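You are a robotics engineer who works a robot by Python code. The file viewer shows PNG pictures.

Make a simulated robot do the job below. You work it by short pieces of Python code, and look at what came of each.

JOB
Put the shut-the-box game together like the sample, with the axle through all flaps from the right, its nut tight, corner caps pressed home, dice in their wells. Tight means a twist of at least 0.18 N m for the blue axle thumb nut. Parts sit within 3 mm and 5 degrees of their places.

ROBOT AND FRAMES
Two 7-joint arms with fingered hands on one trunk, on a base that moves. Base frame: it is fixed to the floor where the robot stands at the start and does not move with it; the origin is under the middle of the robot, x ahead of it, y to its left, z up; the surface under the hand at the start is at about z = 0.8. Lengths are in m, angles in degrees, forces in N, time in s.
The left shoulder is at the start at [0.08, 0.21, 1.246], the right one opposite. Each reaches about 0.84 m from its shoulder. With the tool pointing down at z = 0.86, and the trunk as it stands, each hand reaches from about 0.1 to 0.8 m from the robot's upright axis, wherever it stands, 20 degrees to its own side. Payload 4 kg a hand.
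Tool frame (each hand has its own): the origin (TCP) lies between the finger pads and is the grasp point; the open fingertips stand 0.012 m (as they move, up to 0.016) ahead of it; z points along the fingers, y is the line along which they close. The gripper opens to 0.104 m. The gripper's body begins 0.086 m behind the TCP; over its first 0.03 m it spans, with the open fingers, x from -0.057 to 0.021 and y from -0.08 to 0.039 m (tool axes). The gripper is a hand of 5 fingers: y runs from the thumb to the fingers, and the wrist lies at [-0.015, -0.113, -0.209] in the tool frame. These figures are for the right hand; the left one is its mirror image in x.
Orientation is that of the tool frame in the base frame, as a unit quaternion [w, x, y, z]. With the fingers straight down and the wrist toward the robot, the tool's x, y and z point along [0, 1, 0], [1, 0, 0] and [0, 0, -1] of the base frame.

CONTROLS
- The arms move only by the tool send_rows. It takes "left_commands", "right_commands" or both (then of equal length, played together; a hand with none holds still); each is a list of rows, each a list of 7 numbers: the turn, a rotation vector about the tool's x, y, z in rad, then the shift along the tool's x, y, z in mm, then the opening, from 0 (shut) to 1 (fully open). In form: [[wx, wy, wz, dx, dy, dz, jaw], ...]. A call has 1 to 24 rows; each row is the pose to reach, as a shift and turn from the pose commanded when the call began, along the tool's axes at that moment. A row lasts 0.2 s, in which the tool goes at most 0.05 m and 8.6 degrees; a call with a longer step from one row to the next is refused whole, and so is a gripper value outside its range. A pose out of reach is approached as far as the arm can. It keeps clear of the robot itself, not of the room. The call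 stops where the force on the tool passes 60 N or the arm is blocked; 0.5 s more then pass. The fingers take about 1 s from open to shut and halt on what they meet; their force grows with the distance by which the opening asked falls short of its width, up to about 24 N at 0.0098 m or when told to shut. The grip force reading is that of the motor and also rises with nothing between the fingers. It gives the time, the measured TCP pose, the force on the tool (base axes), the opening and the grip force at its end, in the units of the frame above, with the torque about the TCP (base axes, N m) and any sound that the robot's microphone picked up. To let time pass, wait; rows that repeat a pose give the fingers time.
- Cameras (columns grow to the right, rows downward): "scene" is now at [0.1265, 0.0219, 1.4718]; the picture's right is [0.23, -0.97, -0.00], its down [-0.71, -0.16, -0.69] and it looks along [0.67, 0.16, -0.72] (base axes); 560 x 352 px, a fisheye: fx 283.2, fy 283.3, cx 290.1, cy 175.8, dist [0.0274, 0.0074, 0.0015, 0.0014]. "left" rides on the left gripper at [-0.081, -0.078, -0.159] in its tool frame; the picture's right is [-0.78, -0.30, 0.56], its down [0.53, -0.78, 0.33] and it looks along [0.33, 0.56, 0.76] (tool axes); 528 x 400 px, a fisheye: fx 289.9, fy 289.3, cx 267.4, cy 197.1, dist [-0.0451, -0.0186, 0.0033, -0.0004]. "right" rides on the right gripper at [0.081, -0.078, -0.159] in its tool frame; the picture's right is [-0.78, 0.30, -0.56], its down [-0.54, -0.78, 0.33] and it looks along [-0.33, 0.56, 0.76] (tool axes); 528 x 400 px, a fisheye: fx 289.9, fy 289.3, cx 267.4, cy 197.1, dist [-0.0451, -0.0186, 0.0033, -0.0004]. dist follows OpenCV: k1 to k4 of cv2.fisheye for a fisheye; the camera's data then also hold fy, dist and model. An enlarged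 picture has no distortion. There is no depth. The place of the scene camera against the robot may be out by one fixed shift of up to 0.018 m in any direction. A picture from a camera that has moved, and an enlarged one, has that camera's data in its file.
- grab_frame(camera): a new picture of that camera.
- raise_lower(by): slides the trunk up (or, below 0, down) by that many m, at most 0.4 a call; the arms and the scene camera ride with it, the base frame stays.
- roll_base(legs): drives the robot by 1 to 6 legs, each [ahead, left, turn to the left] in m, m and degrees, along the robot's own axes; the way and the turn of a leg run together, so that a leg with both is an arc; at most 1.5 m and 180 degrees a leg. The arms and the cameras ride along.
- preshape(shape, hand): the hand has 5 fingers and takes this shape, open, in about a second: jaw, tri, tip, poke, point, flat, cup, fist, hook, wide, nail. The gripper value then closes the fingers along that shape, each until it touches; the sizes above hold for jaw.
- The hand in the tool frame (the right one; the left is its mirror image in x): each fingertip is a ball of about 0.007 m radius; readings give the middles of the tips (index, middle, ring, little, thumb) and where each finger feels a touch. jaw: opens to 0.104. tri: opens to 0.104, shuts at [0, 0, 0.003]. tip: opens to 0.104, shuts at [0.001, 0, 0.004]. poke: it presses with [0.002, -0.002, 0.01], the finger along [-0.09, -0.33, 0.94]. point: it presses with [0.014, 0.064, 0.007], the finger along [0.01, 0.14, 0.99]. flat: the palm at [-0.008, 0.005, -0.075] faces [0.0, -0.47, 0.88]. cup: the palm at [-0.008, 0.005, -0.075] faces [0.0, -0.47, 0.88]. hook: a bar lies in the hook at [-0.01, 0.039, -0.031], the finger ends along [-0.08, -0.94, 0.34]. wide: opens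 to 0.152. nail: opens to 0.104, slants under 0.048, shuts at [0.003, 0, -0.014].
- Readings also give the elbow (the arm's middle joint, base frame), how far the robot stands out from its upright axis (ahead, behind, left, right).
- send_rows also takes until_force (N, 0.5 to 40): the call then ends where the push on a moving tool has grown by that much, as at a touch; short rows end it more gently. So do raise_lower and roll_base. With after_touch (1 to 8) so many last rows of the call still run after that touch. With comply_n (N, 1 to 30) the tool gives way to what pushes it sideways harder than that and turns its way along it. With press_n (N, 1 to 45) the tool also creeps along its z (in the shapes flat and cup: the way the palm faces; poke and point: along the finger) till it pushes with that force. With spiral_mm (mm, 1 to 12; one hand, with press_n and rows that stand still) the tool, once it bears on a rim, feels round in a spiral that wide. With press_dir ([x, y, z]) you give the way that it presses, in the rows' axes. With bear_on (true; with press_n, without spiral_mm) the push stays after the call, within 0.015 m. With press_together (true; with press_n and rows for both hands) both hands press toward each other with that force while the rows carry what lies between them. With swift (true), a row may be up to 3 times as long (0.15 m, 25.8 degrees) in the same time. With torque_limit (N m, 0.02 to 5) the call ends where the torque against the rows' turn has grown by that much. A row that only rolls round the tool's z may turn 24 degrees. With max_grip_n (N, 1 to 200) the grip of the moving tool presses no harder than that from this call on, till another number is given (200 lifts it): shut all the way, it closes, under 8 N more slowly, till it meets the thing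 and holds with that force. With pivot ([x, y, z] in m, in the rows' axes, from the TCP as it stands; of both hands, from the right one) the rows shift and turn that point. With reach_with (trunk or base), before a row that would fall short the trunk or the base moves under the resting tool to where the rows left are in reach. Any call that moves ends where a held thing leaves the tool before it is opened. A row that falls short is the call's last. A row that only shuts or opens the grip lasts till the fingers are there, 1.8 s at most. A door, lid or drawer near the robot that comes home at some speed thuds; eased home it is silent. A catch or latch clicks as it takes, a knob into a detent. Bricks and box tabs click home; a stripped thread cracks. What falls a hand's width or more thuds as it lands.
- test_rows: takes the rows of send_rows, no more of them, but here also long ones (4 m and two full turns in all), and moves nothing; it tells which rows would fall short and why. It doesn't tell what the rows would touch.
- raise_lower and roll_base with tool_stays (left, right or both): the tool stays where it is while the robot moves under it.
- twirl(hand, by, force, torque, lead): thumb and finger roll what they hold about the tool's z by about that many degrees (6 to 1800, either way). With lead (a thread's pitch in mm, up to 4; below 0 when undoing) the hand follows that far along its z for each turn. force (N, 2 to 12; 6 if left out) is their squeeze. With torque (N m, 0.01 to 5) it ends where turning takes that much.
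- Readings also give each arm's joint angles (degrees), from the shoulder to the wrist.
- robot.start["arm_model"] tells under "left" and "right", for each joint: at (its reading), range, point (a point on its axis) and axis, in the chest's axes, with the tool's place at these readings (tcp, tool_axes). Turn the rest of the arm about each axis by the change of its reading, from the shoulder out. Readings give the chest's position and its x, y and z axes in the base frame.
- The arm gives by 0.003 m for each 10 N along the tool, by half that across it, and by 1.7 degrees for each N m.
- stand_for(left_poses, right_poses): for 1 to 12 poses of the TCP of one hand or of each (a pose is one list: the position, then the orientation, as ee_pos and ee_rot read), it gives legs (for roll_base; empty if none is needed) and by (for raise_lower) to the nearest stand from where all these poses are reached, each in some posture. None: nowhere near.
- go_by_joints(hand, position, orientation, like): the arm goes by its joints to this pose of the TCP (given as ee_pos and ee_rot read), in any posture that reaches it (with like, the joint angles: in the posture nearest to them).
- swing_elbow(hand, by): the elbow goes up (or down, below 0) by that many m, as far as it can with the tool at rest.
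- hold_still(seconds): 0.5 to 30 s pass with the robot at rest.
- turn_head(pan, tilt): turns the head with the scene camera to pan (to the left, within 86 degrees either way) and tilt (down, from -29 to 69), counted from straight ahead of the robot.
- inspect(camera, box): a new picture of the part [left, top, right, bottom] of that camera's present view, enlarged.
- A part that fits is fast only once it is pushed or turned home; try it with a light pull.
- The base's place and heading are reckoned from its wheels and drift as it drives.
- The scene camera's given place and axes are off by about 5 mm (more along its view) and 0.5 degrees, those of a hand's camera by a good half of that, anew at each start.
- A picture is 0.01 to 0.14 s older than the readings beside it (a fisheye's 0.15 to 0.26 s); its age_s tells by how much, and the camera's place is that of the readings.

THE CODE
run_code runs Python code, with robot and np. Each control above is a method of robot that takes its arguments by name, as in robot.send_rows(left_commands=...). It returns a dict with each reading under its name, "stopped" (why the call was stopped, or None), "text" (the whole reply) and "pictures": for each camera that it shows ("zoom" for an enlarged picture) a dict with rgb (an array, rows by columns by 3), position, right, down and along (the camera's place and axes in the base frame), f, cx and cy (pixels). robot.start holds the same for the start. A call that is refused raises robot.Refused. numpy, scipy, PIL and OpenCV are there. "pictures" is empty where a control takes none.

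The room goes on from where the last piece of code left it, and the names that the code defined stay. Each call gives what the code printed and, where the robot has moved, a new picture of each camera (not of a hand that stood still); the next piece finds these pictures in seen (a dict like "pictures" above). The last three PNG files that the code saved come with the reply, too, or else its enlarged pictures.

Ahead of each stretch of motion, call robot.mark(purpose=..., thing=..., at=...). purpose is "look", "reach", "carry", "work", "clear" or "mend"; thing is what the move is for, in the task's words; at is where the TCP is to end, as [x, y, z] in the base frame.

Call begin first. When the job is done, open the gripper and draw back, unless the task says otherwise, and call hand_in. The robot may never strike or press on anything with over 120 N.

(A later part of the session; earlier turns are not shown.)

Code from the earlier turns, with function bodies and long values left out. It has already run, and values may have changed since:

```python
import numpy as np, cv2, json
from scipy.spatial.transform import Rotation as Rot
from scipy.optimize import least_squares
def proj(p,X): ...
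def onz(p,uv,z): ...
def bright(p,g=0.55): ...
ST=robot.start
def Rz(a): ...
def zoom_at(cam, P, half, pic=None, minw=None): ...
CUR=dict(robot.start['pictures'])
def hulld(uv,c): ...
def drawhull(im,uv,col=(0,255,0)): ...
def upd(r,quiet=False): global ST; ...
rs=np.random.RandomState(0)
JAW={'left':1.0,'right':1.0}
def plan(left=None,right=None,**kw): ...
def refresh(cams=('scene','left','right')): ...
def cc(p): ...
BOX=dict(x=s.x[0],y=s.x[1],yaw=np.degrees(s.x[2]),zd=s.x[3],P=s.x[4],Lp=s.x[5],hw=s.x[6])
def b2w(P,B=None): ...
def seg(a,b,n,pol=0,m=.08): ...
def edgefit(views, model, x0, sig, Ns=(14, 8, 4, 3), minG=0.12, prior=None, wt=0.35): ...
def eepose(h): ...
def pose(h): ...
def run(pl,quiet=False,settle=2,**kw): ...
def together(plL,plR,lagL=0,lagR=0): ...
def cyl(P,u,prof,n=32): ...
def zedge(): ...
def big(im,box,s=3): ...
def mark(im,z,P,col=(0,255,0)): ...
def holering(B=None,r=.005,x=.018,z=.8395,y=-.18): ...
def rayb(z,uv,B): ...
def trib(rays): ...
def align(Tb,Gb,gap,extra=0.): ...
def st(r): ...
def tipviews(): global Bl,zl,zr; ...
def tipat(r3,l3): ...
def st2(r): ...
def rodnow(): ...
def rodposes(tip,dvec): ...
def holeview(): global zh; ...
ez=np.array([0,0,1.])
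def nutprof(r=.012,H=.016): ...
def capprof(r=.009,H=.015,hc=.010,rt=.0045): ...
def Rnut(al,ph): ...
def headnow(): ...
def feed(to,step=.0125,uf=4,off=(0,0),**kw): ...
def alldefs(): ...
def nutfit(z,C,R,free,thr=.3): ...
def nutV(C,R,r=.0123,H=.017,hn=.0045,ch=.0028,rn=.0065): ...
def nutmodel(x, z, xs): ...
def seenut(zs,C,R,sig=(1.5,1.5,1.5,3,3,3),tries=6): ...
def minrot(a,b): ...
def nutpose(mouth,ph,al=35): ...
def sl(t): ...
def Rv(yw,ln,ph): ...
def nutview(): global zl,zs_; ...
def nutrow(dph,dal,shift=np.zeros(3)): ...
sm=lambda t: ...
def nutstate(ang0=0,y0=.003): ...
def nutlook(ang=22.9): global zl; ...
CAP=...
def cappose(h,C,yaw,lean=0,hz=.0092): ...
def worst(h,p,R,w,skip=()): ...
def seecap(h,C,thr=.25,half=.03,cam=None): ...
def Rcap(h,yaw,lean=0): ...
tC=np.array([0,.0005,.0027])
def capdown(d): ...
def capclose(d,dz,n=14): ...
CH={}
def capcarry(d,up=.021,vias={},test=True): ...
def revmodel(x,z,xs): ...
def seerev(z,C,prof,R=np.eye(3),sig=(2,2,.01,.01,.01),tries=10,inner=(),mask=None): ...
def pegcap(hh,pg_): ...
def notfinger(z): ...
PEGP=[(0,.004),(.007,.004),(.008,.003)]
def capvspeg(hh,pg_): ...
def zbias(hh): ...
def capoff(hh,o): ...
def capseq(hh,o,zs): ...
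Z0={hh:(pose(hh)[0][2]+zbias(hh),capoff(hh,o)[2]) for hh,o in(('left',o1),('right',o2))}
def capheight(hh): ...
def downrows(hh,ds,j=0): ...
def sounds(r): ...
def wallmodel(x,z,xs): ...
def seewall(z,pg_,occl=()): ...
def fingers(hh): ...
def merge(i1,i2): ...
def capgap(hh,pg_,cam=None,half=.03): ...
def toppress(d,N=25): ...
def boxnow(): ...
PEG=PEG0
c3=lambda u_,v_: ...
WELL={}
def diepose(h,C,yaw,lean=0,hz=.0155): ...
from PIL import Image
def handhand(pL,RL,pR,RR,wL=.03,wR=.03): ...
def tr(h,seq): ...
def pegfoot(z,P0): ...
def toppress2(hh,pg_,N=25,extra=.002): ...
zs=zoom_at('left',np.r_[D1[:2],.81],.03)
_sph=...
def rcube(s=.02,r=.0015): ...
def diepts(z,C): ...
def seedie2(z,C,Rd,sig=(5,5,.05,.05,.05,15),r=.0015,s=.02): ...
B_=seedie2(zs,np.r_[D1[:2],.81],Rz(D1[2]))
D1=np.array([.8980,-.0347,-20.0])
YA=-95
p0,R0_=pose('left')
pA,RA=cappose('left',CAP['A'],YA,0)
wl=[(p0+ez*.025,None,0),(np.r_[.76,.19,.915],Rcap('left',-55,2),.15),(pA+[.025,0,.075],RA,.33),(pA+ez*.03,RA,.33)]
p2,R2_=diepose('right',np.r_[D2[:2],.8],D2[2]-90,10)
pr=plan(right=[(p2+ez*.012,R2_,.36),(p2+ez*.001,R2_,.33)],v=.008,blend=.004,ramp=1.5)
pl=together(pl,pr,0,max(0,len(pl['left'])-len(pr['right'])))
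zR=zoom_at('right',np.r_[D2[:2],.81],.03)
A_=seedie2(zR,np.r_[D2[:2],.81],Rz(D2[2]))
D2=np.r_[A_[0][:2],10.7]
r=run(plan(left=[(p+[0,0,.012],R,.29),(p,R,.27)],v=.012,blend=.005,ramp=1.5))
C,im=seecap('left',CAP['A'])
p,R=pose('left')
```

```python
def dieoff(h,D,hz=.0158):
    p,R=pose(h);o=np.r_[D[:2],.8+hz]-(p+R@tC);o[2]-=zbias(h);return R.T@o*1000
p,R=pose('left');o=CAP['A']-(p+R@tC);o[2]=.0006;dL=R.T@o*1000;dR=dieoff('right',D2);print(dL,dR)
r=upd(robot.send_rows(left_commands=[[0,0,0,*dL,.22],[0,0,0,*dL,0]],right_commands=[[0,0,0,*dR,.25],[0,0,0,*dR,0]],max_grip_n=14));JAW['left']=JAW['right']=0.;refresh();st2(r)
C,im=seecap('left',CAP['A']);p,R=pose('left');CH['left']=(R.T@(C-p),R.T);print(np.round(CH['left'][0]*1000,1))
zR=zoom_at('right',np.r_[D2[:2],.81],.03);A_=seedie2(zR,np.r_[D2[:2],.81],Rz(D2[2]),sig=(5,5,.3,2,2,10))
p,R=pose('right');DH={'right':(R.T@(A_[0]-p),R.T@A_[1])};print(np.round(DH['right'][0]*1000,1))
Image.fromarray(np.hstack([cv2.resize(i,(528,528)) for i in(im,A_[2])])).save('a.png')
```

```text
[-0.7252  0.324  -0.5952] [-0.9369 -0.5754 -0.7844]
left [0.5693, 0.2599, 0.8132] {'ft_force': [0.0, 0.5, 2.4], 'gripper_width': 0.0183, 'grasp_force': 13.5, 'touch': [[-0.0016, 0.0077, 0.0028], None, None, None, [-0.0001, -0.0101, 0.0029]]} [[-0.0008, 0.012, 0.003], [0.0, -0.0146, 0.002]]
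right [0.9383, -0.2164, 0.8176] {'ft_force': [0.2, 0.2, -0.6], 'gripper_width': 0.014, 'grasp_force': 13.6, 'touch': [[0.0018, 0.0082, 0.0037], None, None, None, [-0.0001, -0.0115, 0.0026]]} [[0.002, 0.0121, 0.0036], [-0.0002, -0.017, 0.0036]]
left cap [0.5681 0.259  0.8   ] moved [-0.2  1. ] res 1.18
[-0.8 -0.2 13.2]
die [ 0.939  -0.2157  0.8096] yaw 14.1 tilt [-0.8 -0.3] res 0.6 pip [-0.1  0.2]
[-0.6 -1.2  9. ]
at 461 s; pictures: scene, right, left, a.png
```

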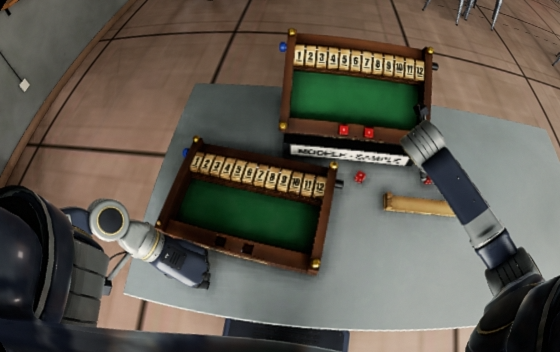

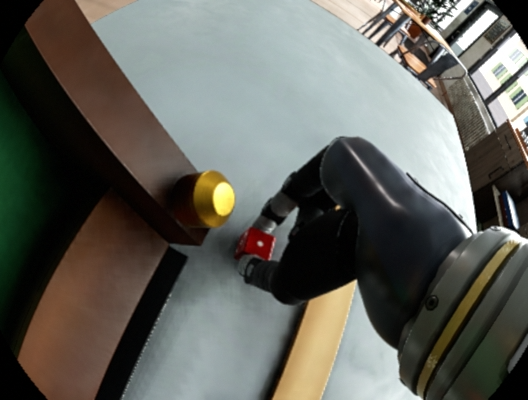

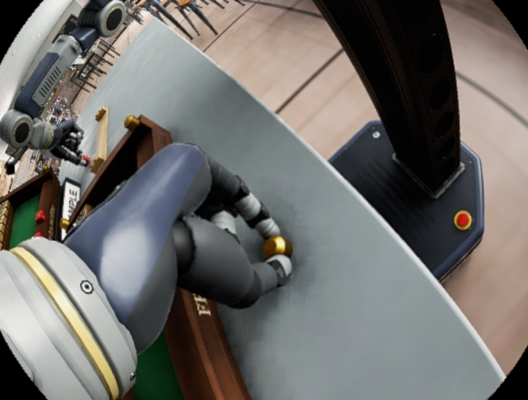

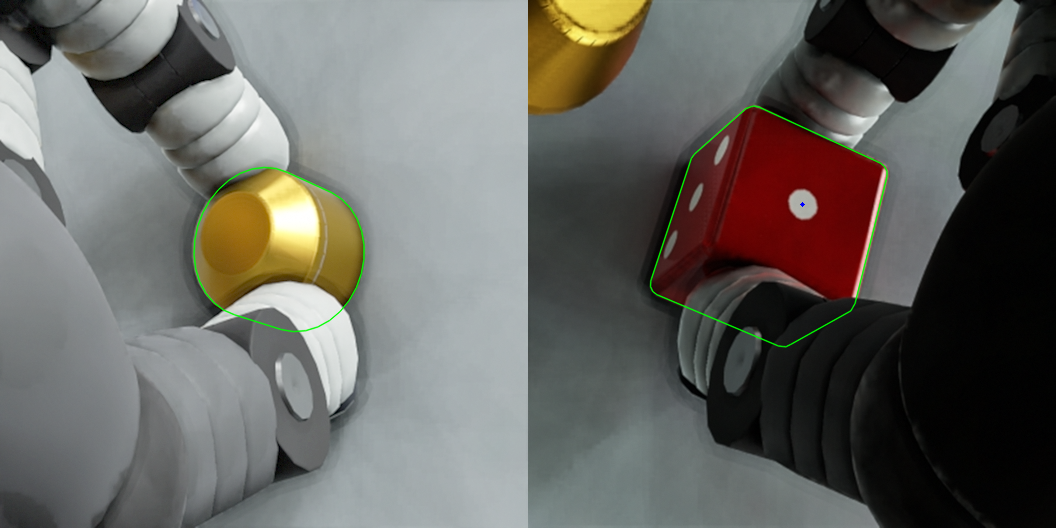

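```python
def dietarget(h,wk,yawd,up):
    Rd=Rz(yawd);R1=Rd@DH[h][1].T;W=b2w(WELL[wk]) if False else np.r_[b2w(WELL[wk])[:2],.8353]
    return W+ez*(up+.01)-R1@DH[h][0],R1
print(b2w(WELL['L']),b2w(WELL['R']))
p0,R0_=pose('right')
for wk,wk2 in(('R','L'),('L','R')):
    p1,R1=dietarget('right',wk,BOX['yaw']+180,.022)
    w_=[(p0+[-.004,-.004,.05],None,0),(np.r_[.86,-.19,.915],Rcap('right',-25,10),0),(np.r_[.77,-.04,.925],Rcap('right',45,10),0),(p1+[.015,-.025,.03],R1,0),(p1,R1,0)]
    q=plan(right=w_,v=.035,blend=.03,ramp=2);print(wk,len(q['right']),tr('right',q['right']),[worst('right',p,R,.02)[0][0][0] for p,R,j in q['right']])
    pd,Rd=diepose('right',np.r_[D1[:2],.8],-20,12);pw,Rw=diepose('right',np.r_[b2w(WELL[wk2])[:2],.828],180.7,12)
    seq=[(p,R,0) for p,R,j in q['right'][3::4]]+[(p1,R1,0),(p1-ez*.03,R1,0),(p1+ez*.04,R1,0),(np.r_[.8,.04,.93],Rcap('right',40,12),0),(pd+[-.01,0,.09],Rd,0),(pd,Rd,0),(pd+[-.01,0,.1],Rd,0),(np.r_[.82,.05,.93],Rcap('right',50,12),0),(np.r_[.74,.14,.93],Rcap('right',120,12),0),(pw+ez*.06,Rw,0),(pw,Rw,0)]
    print('   chain',len(seq),tr('right',seq))
```

```text
[0.6589 0.2325 0.8353] [0.6595 0.1726 0.8353]
R 26 every row is in reach [35, 33, 47, 61, 65, 68, 73, 80, 85, 88, 94, 104, 117, 118, 105, 96, 88, 74, 59, 55, 52, 52, 61, 52, 34, 28]
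   chain 17 every row is in reach
L 28 every row is in reach [35, 33, 47, 61, 65, 68, 73, 79, 84, 88, 93, 102, 116, 121, 108, 98, 92, 79, 63, 58, 55, 58, 69, 64, 60, 52, 34, 28]
   chain 18 every row is in reach
at 461 s; pictures: scene
```

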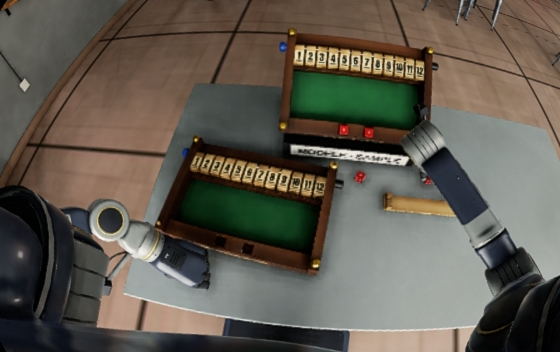

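```python
p1,R1=dietarget('right','R',BOX['yaw']+180,.024)
w_=[(p0+[-.004,-.004,.05],None,0),(np.r_[.86,-.19,.915],Rcap('right',-25,10),0),(np.r_[.77,-.04,.925],Rcap('right',45,10),0),(p1+[.015,-.025,.03],R1,0),(p1,R1,0)]
pr=plan(right=w_,v=.035,blend=.03,ramp=2)
pL,RL=pose('left');pF=PEG['FL']+[0,0,.024]-RL@CH['left'][0]
plL=plan(left=[(pL+[.002,.003,.05],None,0),(np.r_[pL[:2]*.6+pF[:2]*.4,.91],None,0),(pF+[-.006,-.008,.018],None,0),(pF,None,0)],v=.015,blend=.015,ramp=2)
print(len(plL['left']),tr('left',plL['left']),[worst('left',p,R,.02,skip=('capFL',))[0][0][0] for p,R,j in plL['left']])
pl=together(plL,pr,max(0,len(pr['right'])-len(plL['left'])-6),0)
print([handhand(a[0],a[1],b[0],b[1]) for a,b in zip(pl['left'],pl['right'])])
robot.mark(purpose='carry',thing='corner cap to the front left peg; die to its well',at=list(map(float,pF-ez*.021)))
r=run(pl);refresh();print(r.get('left_touch'),r.get('right_touch'))
z,C,Rc=pegcap('left','FL');Image.fromarray(bright(z,.7)).save('a.png')
o=capvspeg('left','FL');Image.fromarray(o[3]).save('b.png');print(np.round(capoff('left',o)*1000,1),zbias('left'))
```

```text
17 every row is in reach [25, 36, 50, 62, 62, 61, 61, 64, 67, 62, 54, 48, 45, 45, 39, 30, 27]
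[387, 395, 395, 391, 388, 388, 385, 373, 366, 354, 343, 336, 336, 339, 345, 353, 354, 332, 297, 260, 224, 188, 154, 119, 100, 95]
left t 468.0 pos [0.6551 0.3711 0.8874] err [-0.3 -1.3 -2.2] [-0.  0. -0.] F [0.4, 0.1, -0.7] w 0.0176 g 14.2 elbow [0.42 0.55 1.23] q [  94   94 -116  110  126  -66 -103]
right t 468.0 pos [0.6635 0.1736 0.8792] err [ 3.1 -0.   0.9] [ 0.3 -0.2  0.1] F [0.0, -0.5, 0.0] w 0.0152 g 14.3 elbow [ 0.79 -0.24  1.08] q [  18   66 -103  113   58  -49   21]
[[-0.0008, 0.0084, 0.0032], None, None, None, [-0.001, -0.009, 0.0019]] [[0.0017, 0.0078, 0.0039], None, None, None, [0.0, -0.0116, 0.0025]]
left cap-peg mm [ 0.8 -0.9 21.7] tilt [1.  0.3] n 59 24 fit [-0.7 -0.3 -0.1 -0.3  1. ] [-1.8 -0.8]
[ 1.  -1.1 21.2] -0.00048261212258632336
at 468 s; pictures: scene, right, left, a.png, b.png
```

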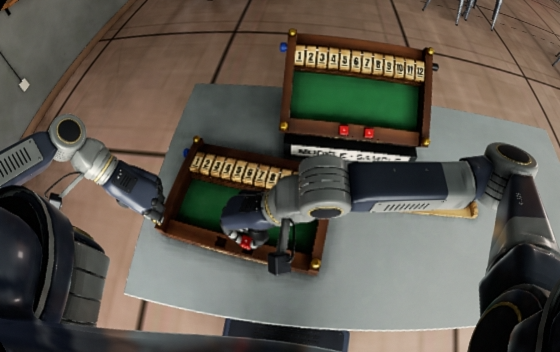

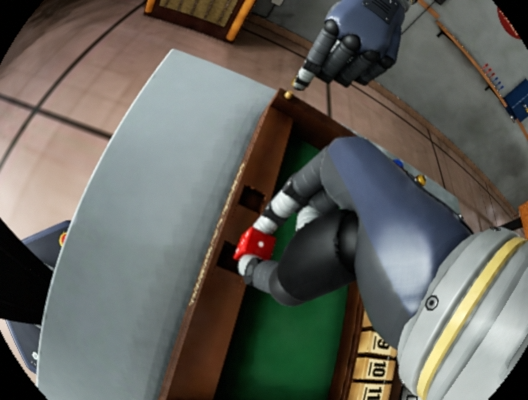

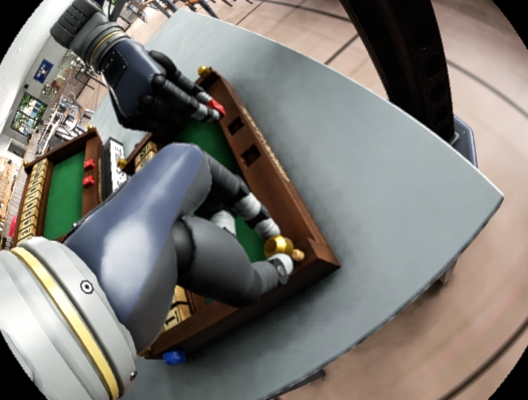

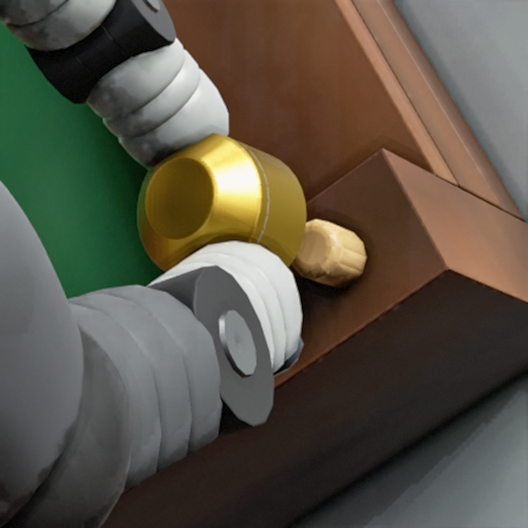

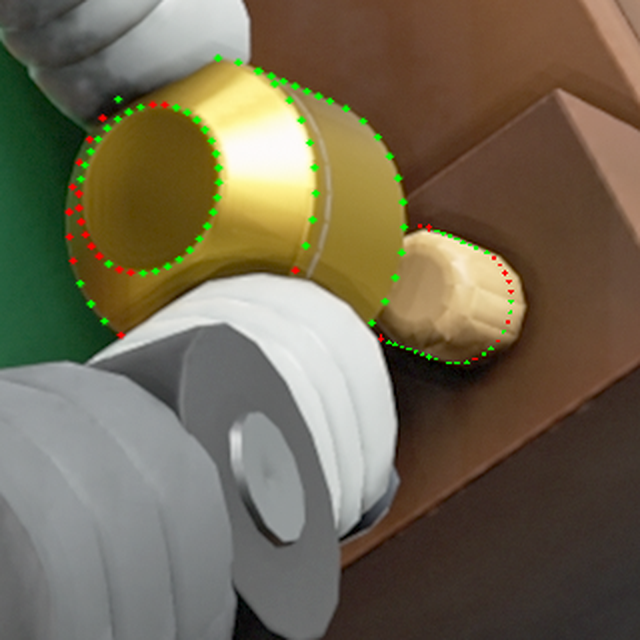

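```python
z,C,Rc=pegcap('left','FL');a=np.asarray(z['rgb']).astype(np.float32);L=cv2.GaussianBlur(a.sum(2),(0,0),.6)
c0=np.array([104+462/2,104+298/2]);pts=[]
for ang in np.radians(np.linspace(-105,135,30)):
    d=np.array([np.cos(ang),np.sin(ang)]);s=np.arange(22,45,.25);G=(c0+s[:,None]*d).astype(np.float32)
    v=cv2.remap(L,G[None,:,0],G[None,:,1],cv2.INTER_LINEAR)[0];i=np.argmin(np.gradient(v));pts.append(G[i])
pts=np.array(pts)
def f(x):return hulld(proj(cc(z),cyl(PEG['FL']+[x[0]/1000,x[1]/1000,0],ez,PEGP)),pts)
s=least_squares(f,[-2,-1],loss='soft_l1');P2=PEG['FL']+[s.x[0]/1000,s.x[1]/1000,0];print(P2,np.round(s.fun,1))
for uv in([384,149],[446,269]):print('corner',np.round((onz(cc(z),np.array(uv,float),.8523)-P2)*1000,1))
im=np.asarray(z['rgb']).copy();drawhull(im,proj(cc(z),cyl(P2,ez,PEGP)))
for q_ in pts:cv2.circle(im,(int(round(q_[0])),int(round(q_[1]))),0,(255,0,0),-1)
Image.fromarray(big(im,(204,124,424,344),4)).save('a.png')
o=(o[0],o[1],P2);print(np.round(capoff('left',o)*1000,1),zbias('left'))
```

```text
[0.6522 0.3722 0.8523] [ -1.5  -1.5  -1.4  -1.2  -1.4  -0.7  -0.6  -1.   -0.7   0.3   0.6   0.2   0.4   1.2   1.4   1.    1.5   1.2   2.1  -0.4  -2.9  -2.6  -8.1  -5.  -10.3  -9.9
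   0.5   0.7 -10.2 -11.3]
corner [-13.8  -8.6   0. ]
corner [-13.4  10.5   0. ]
[ 1.6 -1.6 21.2] -0.00048261212258632336
at 468 s; pictures: a.png
```

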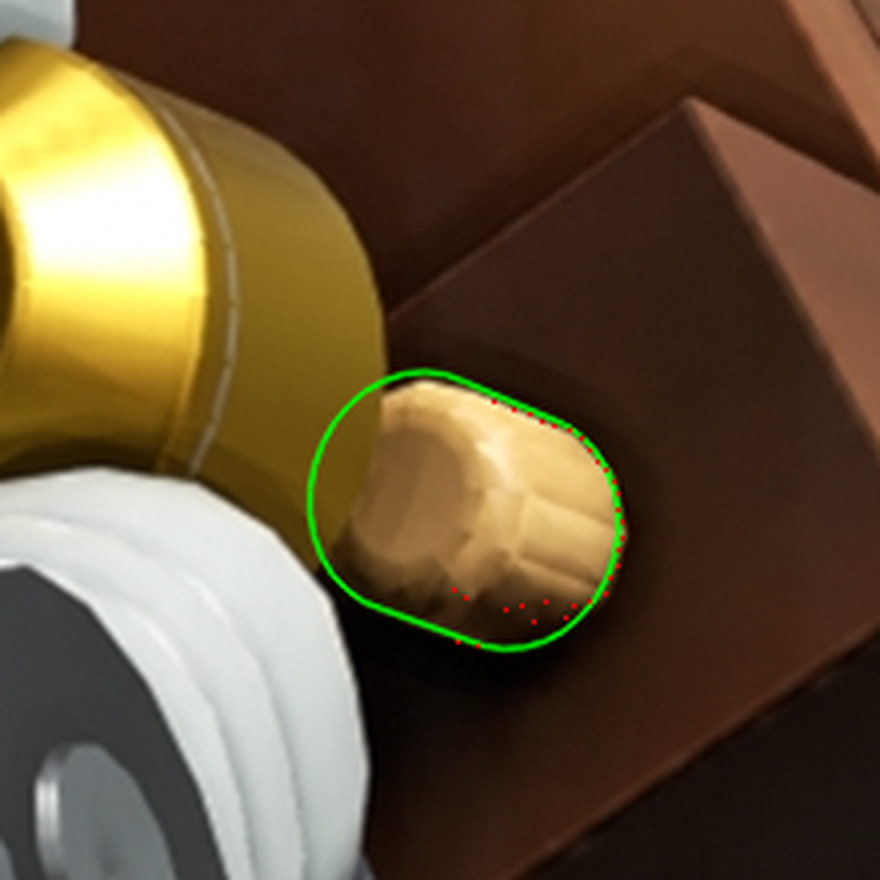

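```python
o=(o[0],o[1],P2+[-.00035,.0005,0]);PFL=o[2]
d=capoff('left',o);Z0['left']=(pose('left')[0][2]+zbias('left'),d[2])
seq=capseq('left',o,[13,13,11.5,9.5,8,6.5,5,3.5,2,.5])
robot.mark(purpose='carry',thing='corner cap onto the front left peg',at=list(map(float,seq[-1][0])))
r=run({'left':seq},settle=0,until_force=3);sounds(r);print('height',capheight('left'),r.get('left_touch'))
z,C,Rc=pegcap('left','FL');z2=zoom_at('right',PEG['FL']+[0,0,.008],.02,pic=(refresh(['right']),CUR['right'])[1],minw=20)
Image.fromarray(np.hstack([big(bright(z,.7),(104,104,424,424),2),cv2.resize(bright(z2,.7),(640,640))])).save('a.png')
```

```text
left offset used [ 1.9 -2.1 21.2]
left t 470.5 pos [0.6521 0.3726 0.8678] err [-0.9 -0.5  1.1] [-0.1  0.2 -0. ] F [0.6, -0.5, -0.1] w 0.0175 g 14.1 elbow [0.42 0.55 1.21] q [  95   91 -119  109  123  -65 -104]
tail: []
height 2.1 [[-0.0001, 0.009, 0.003], None, None, None, [-0.0007, -0.0082, 0.0027]]
at 470 s; pictures: scene, left, a.png
```

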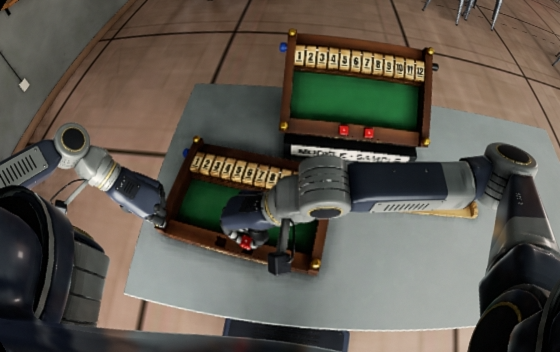

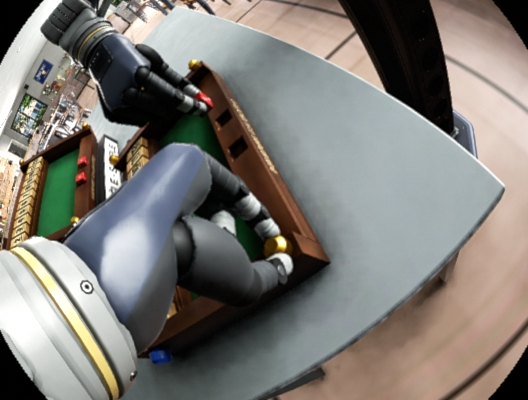

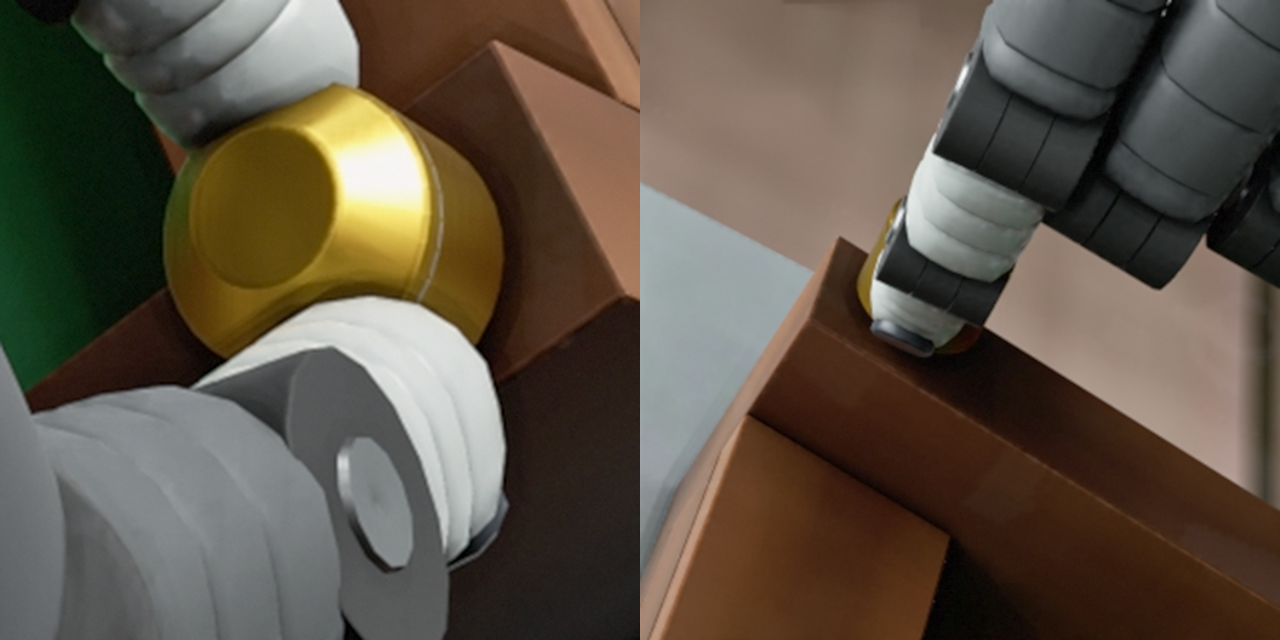

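```python
def toppress2(hh,pg_,N=25,extra=.002):
    p,R=pose(hh);pm=(p+eepose(hh)[0])/2;f=np.array(ST[hh+'_fingertips'])[[0,4]];o=R@np.r_[f[:,0].mean(),f[:,1].mean()+.0015,0]*.7-(R@[0,0,.007]);o[2]=0;b=p+o
    zt=.8523+.016+extra+.0103+(p[2]-pm[2]);at=lambda z_:np.r_[b[:2],z_]
    seq=[(p,R,.26),(at(p[2]+.006),R,.26),(at(zt-.001),R,.26),(at(zt+.004),R,.14),(at(zt+.005),R,0),(at(zt+.004),R,0),(at(zt+.0025),R,0),(at(zt+.001),R,0)]
    robot.mark(purpose='work',thing='corner cap: press home',at=list(map(float,at(zt-extra))))
    r=run({hh:seq},settle=0);print(r.get(hh+'_touch'),r[hh+'_gripper_width']);z0=pose(hh)[0][2]+zbias(hh)
    if r[hh+'_gripper_width']>.004:print('fingers not shut');return r
    r=upd(robot.send_rows(**{hh+'_commands':[[0,0,0,0,0,0,0]]*6},press_n=N,press_dir=list(map(float,R.T@-ez))));refresh();st2(r);sounds(r);print('sank',round((pose(hh)[0][2]+zbias(hh)-z0)*1000,1));return r
r=toppress2('left','FL',25,.002)
z=zoom_at('left',PEG['FL']+[0,0,.008],.03);z2=zoom_at('right',PEG['FL']+[0,0,.008],.02,minw=20)
Image.fromarray(np.hstack([big(bright(z,.7),(104,104,424,424),2),cv2.resize(bright(z2,.7),(640,640))])).save('a.png')
```

```text
left t 473.2 pos [0.6529 0.3738 0.8829] err [1.1 1.4 1.3] [-0.1 -0.   0.1] F [0.5, -0.6, 0.0] w 0.0001 g 13.7 elbow [0.41 0.55 1.22] q [  95   93 -117  110  125  -66 -104]
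None 0.0001
left [0.6539, 0.3717, 0.8756] {'ft_force': [1.7, 1.1, 26.9], 'mean force': [1.14, 0.35, 17.53], 'gripper_width': 0.0001, 'grasp_force': 4.9, 'touch': [None, None, None, None, [0.0, -0.0048, 0.0074]]} [[-0.0038, 0.001, 0.0032], [0.0012, -0.0077, 0.0032]]
right [0.6622, 0.173, 0.8783] {'ft_force': [-1.2, -0.2, 0.0], 'mean force': [0.05, 0.18, -0.04], 'gripper_width': 0.0146, 'grasp_force': 14.2, 'touch': [[0.0009, 0.008, 0.0037], None, None, None, [0.0011, -0.0122, 0.0027]]} [[0.0011, 0.0115, 0.0038], [0.0016, -0.0168, 0.0028]]
tail: ['heard: snap']
sank -7.4
at 475 s; pictures: scene, left, a.png
```

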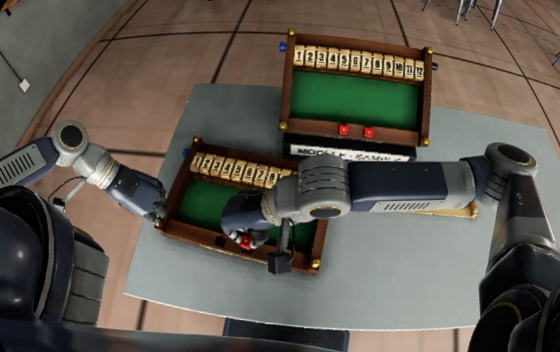

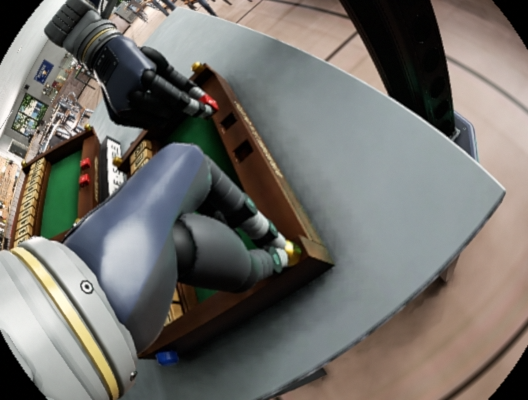

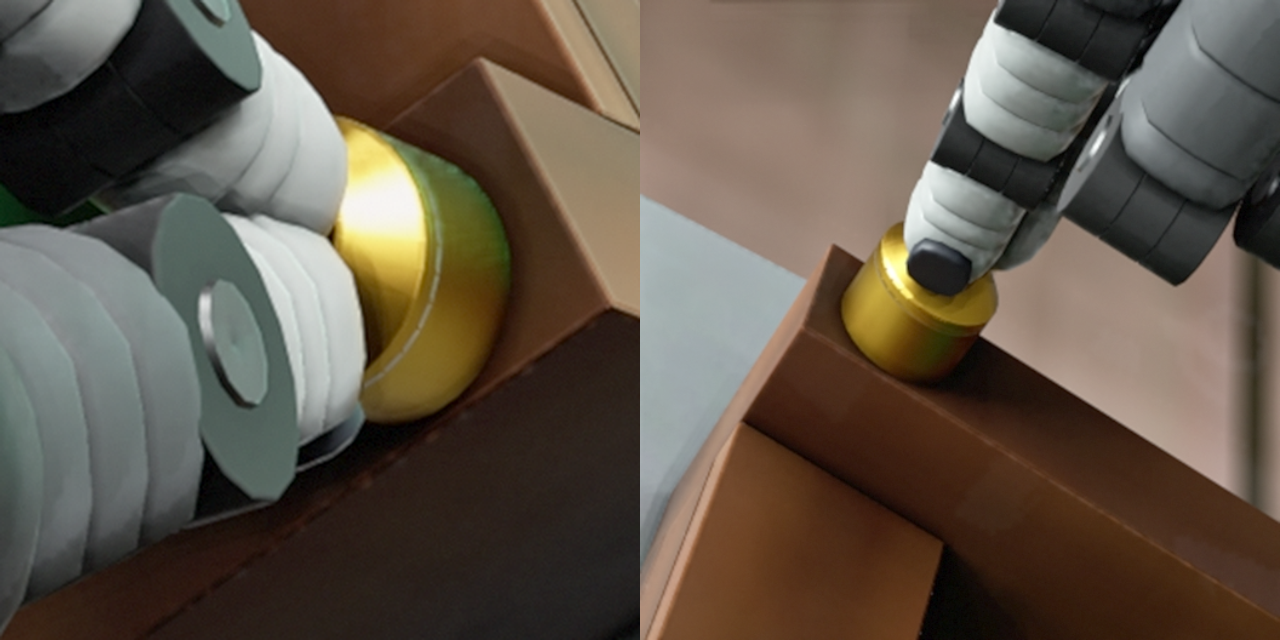

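```python
def dienow(h):
    p,R=pose(h);return p+R@DH[h][0],R@DH[h][1]
WW={k:b2w(WELL[k]) for k in WELL}
C,Rd=dienow('right');zR=zoom_at('right',(C+WW['R'])/2,.04);zL=zoom_at('left',(C+WW['R'])/2+[0,.015,0],.055)
A_=seedie2(zR,C,Rd,sig=(1,1,.7,4,4,4))
ims=[]
for z,im in((zR,A_[2]),(zL,bright(zL,.7).copy())):
    for k in WW:drawhull(im,proj(cc(z),np.array([[i*.011,j*.011,0] for i in(-1,1) for j in(-1,1)])@Rz(BOX['yaw']).T+WW[k]))
    ims.append(cv2.resize(im,(660,660)))
Image.fromarray(np.hstack(ims)).save('a.png')
```

```text
die [0.6621 0.1712 0.8701] yaw 176.9 tilt [-0.5  1.3] res 0.47 pip [-0.6 -1.2]
at 475 s; pictures: a.png
```

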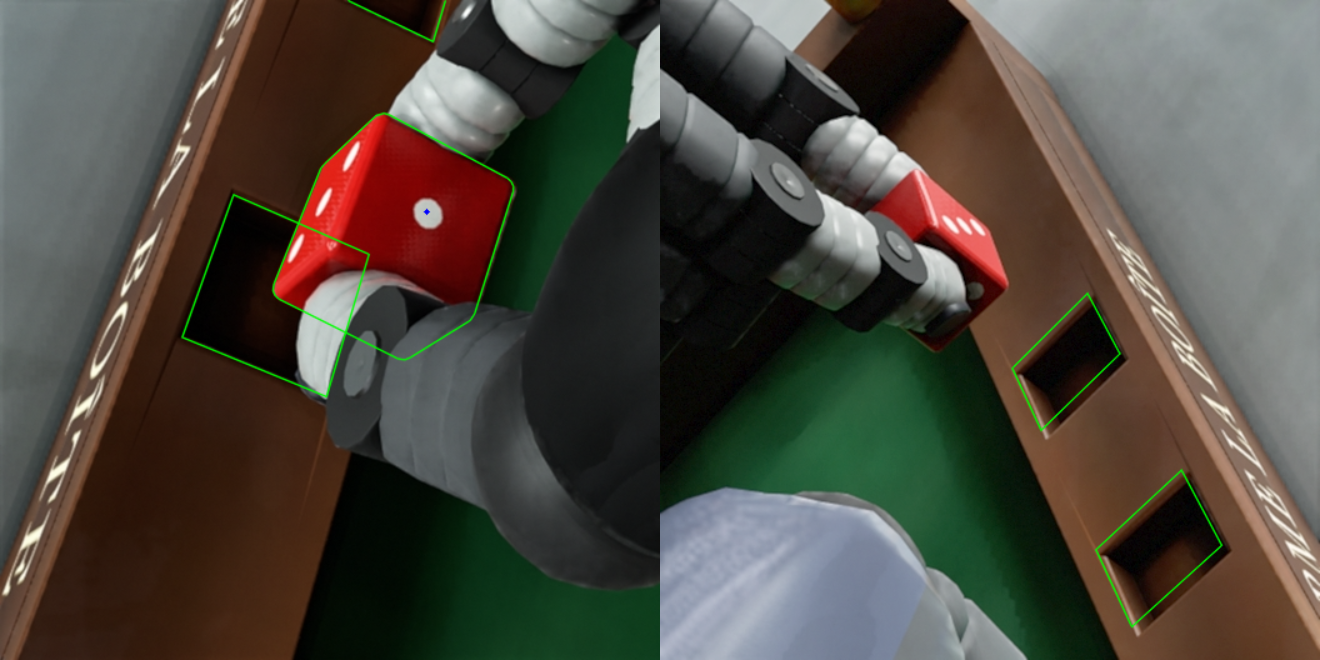

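```python
def wellmodel(x,z,xs):
    if z.get('_lk')!=tuple(xs):
        c=[(-1,-1),(1,-1),(1,1),(-1,1)];E=[]
        for i in range(4):E+=seg([*c[i],0],[*c[(i+1)%4],0],16,0,.1)
        P=np.array([e[0] for e in E]);T_=np.array([e[1] for e in E]);Rb=Rz(BOX['yaw']+xs[2]);uv=proj(cc(z),P*(.011+xs[3]/1000)@Rb.T+z['W']+np.r_[xs[:2],0]*.001);H,W=z['wmask'].shape
        k=(uv>3).all(1)&(uv[:,0]<W-4)&(uv[:,1]<H-4);iu=np.clip(uv,0,[W-1,H-1]).astype(int);k&=z['wmask'][iu[:,1],iu[:,0]]>0;z['_lk']=tuple(xs);z['_lp']=(P[k],T_[k])
    P,T_=z['_lp'];Rb=Rz(BOX['yaw']+x[2]);return P*(.011+x[3]/1000)@Rb.T+z['W']+np.r_[x[:2],0]*.001,T_@Rb.T,np.zeros(len(P))
def seewell(z,wk,occl):
    z['W']=WW[wk];H,W=z['rgb'].shape[:2];yy,xx=np.mgrid[:H,:W];m=np.ones((H,W),bool)
    for V in occl:m&=(hulld(proj(cc(z),V),np.c_[xx.ravel(),yy.ravel()])>5).reshape(m.shape)
    z['wmask']=m;best=None
    for i in range(12):
        z.pop('_lk',None);x0=np.r_[rs.normal(0,1.2,2)*(i>0),0,0];x,out=edgefit([z],wellmodel,x0,[3,3,.7,.3],Ns=(9,5,3,3),prior=np.zeros(4),minG=.06)
        if best is None or out[0][1]>best[0]:best=(out[0][1],x,out[0][0])
    n,x,im=best;print('well',wk,np.round(x,2),n);return WW[wk]+np.r_[x[:2],0]*.001,im
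C,Rd=dienow('right');zR=zoom_at('right',(C+WW['R'])/2,.03);A_=seedie2(zR,C,Rd,sig=(1,1,.7,4,4,4))
W2,im=seewell(zR,'R',[rcube()@A_[1].T+A_[0]]+fingers('right'))
print('die-well mm',np.round((A_[0]-W2)*1000,1),zbias('right'))
Image.fromarray(np.hstack([cv2.resize(im,(700,700)),cv2.resize(A_[2],(700,700))])).save('a.png')
```

```text
die [0.6621 0.1712 0.8703] yaw 176.8 tilt [-0.4  1.2] res 0.4 pip [-0.2 -1.4]
well R [-0.91  0.03  0.03 -0.28] 39
die-well mm [ 3.5 -1.5 35. ] -0.00026338119881147426
at 475 s; pictures: a.png
```

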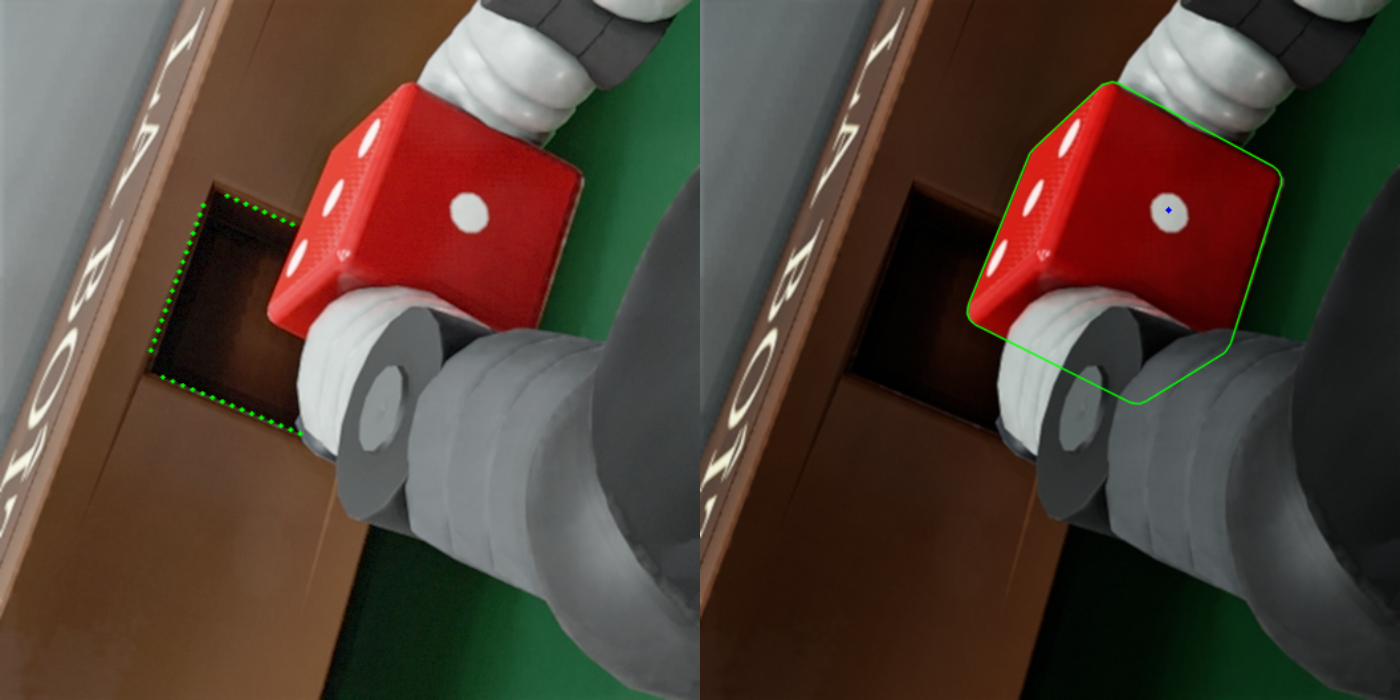

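```python
k=zR['rgb'].shape[1]/700
cs=[onz(cc(zR),np.array(uv)*k,.8353) for uv in([214,180],[142,375])];print(np.round((np.array(cs)-WW['R'])*1000,1))
Image.fromarray(big(bright(zR,.45),(60,100,300,360),4)).save('a.png')
zW=zoom_at('left',WW['L'],.02);Image.fromarray(cv2.resize(bright(zW,.5),(800,800))).save('b.png')
```

```text
[[-11.5  11.6  -0. ]
 [-11.4 -11.5  -0. ]]
at 475 s; pictures: a.png, b.png
```

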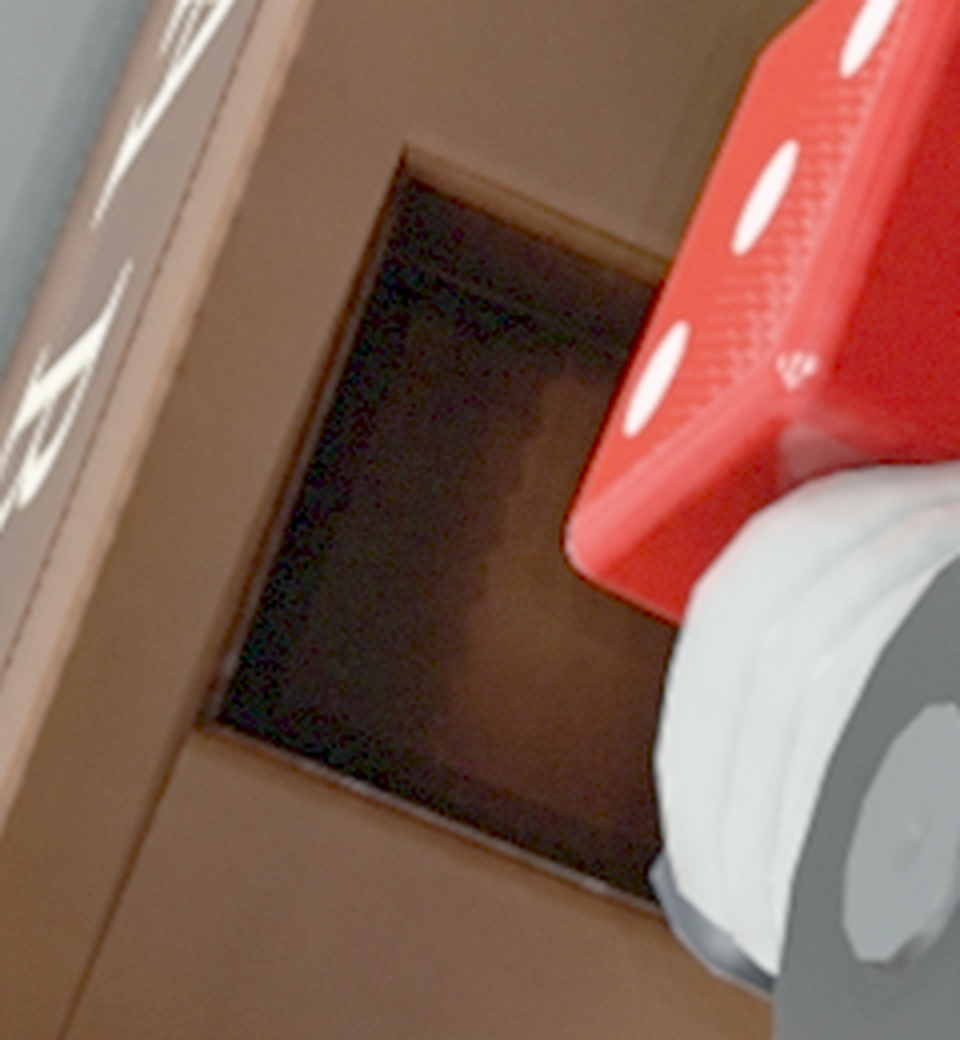

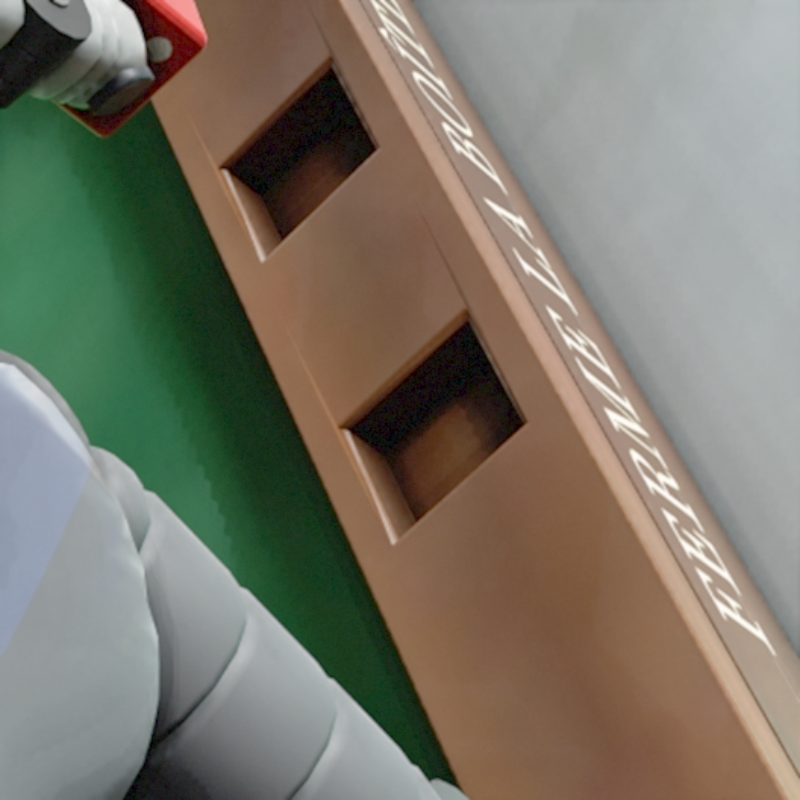

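```python
def dieseq(h,A_,W,hs,n=2):
    p,R=pose(h);C,Rd=A_[0],A_[1];cam=cc(CUR[h])['position'];dz=zbias(h);W3=cam+(W-cam)*(cam[2]+dz-W[2])/(cam[2]-W[2]);d=C-W3
    Rf=Rz(BOX['yaw']+180)@Rd.T;rv=Rot.from_matrix(Rf).as_rotvec()*[.7,.7,1];print('offset',np.round(d*1000,1),'turn',np.round(np.degrees(rv),1));seq=[]
    for i,h_ in enumerate(hs):
        t=min(1,(i+1)/n);Rt=Rot.from_rotvec(rv*t).as_matrix();Cn=C-np.r_[d[:2]*t,d[2]-.01-h_/1000];seq.append((Cn+Rt@(p-C),Rt@R,0))
    return seq
p,R=pose('right');DH['right']=(R.T@(A_[0]-p),R.T@A_[1])
seq=dieseq('right',A_,WW['R'],[24,22,19,16,13,10,8,6.5,5.5,5],n=5)
pL,RL=pose('left');plL=plan(left=[(pL+ez*.035,None,0),(np.r_[.645,.43,.96],None,.6),(np.r_[.64,.46,.98],None,1.)],v=.025,blend=.02,ramp=2)
print(len(plL['left']),tr('left',plL['left']))
plL['left']=[(p+ez*.009,R,j) for p,R,j in plL['left']]
pl=together(plL,{'right':seq})
robot.mark(purpose='carry',thing='die to the right well; left hand draws back',at=list(map(float,seq[-1][0]-ez*.012)))
r=run(pl);refresh()
C,Rd=dienow('right');zR=zoom_at('right',(C+WW['R'])/2,.03);A_=seedie2(zR,C,Rd,sig=(1,1,.7,4,4,4))
im=bright(zR,.5).copy();drawhull(im,proj(cc(zR),np.array([[i*.0115,j*.0115,0] for i in(-1,1) for j in(-1,1)])@Rz(BOX['yaw']).T+WW['R']))
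print('die-well',np.round((A_[0]-WW['R'])*1000,1),zbias('right'))
Image.fromarray(big(im,(84,104,444,464),2)).save('a.png')
```

```text
offset [ 2.6 -1.3 34.7] turn [0.9 0.3 3.9]
8 every row is in reach
left t 477.3 pos [0.6367 0.4612 0.98  ] err [-3.3  1.2 -9. ] [-0.1  0.1 -0.1] F [0.2, 0.1, 0.3] w 0.0962 g 0.0 elbow [0.37 0.53 1.27] q [ 104  102 -103   99  136  -89 -112]
right t 477.3 pos [0.6591 0.1727 0.8599] err [-1.3 -0.9  0.8] [-0.1 -0.3  0. ] F [0.3, 0.1, 0.9] w 0.0146 g 13.9 elbow [ 0.79 -0.24  1.08] q [  18   65 -106  111   60  -44   14]
die [0.6582 0.1714 0.8513] yaw -179.4 tilt [0.2 2.1] res 0.59 pip [-0.2 -3.2]
die-well [-1.3 -1.2 16. ] -0.00026177115314074406
at 477 s; pictures: scene, right, left, a.png
```

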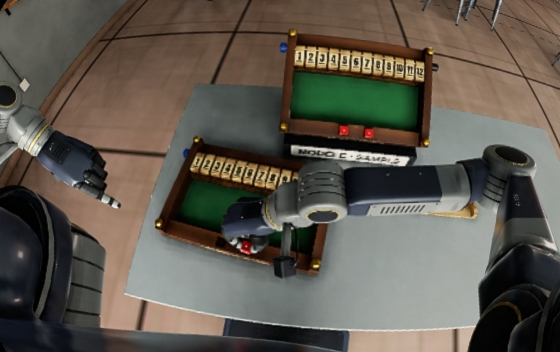

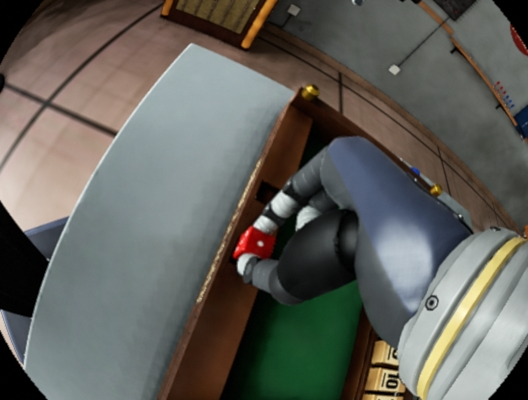

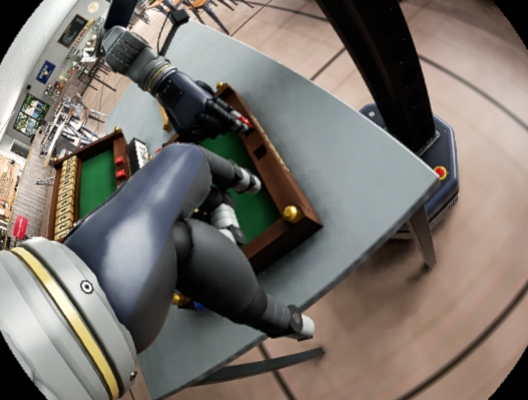

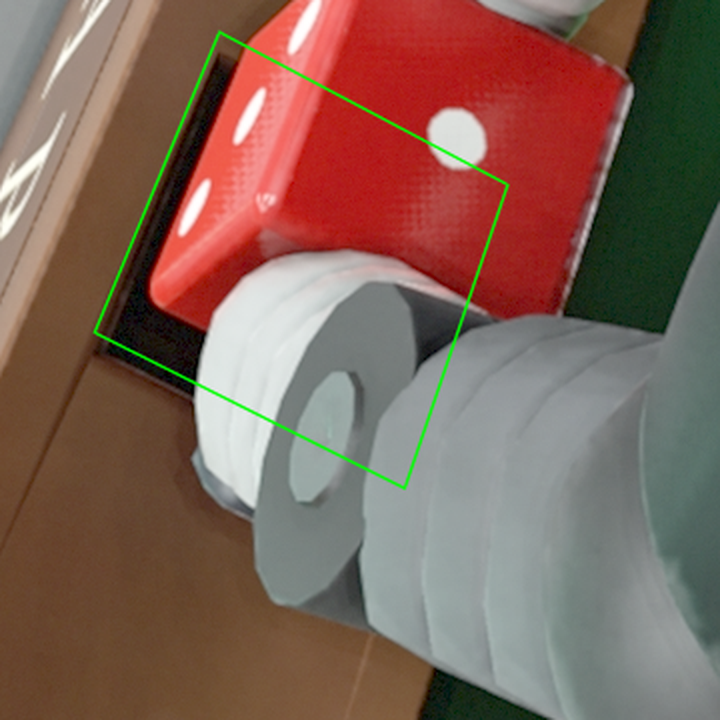

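```python
cs=np.array([onz(cc(zR),np.array(uv)/2+[84,104],.8353) for uv in([218,50],[95,353])]);print(np.round((cs-WW['R'])*1000,1))
W2=cs.mean(0)+Rz(BOX['yaw'])@[.0115,0,0]
seq=dieseq('right',A_,W2,[4.5,3,1.5,0,-1.5,-3,-4.5,-6,-7],n=2)
robot.mark(purpose='carry',thing='die into the right well',at=list(map(float,seq[-1][0])))
z0=pose('right')[0][2]+zbias('right')
r=run({'right':seq},settle=0,until_force=2.5);sounds(r);refresh();print('sank',round((pose('right')[0][2]+zbias('right')-z0)*1000,1),r.get('right_touch'))
C,Rd=dienow('right');zR=zoom_at('right',C,.03);zL=zoom_at('left',C,.03,minw=25)
Image.fromarray(np.hstack([big(bright(zR,.5),(84,84,444,444),2),cv2.resize(bright(zL,.6),(720,720))])).save('a.png')
```

```text
[[-11.2  10.1  -0. ]
 [-10.7 -12.9  -0. ]]
offset [-1.8  0.2 15.8] turn [ 1.5 -0.1  0.1]
right t 480.1 pos [0.6606 0.1732 0.846 ] err [-0.4  1.  -1.1] [-0.2  0.  -0.1] F [-0.9, 0.2, 2.5] w 0.0146 g 14.1 elbow [ 0.78 -0.24  1.07] q [  20   63 -109  110   59  -42   12]
STOPPED: stopped in row 9 (right hand): the force on the tool changed by as much as was asked; the commanded pose now lies on the row's line, as far along as t
tail: ["stopped in row 9 (right hand): the force on the tool changed by as much as was asked; the commanded pose now lies on the row's line, as far along as the tool got"]
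sank -13.2 [[0.0018, 0.0095, 0.0039], None, None, None, [0.0001, -0.0117, 0.0031]]
at 480 s; pictures: scene, right, a.png
```

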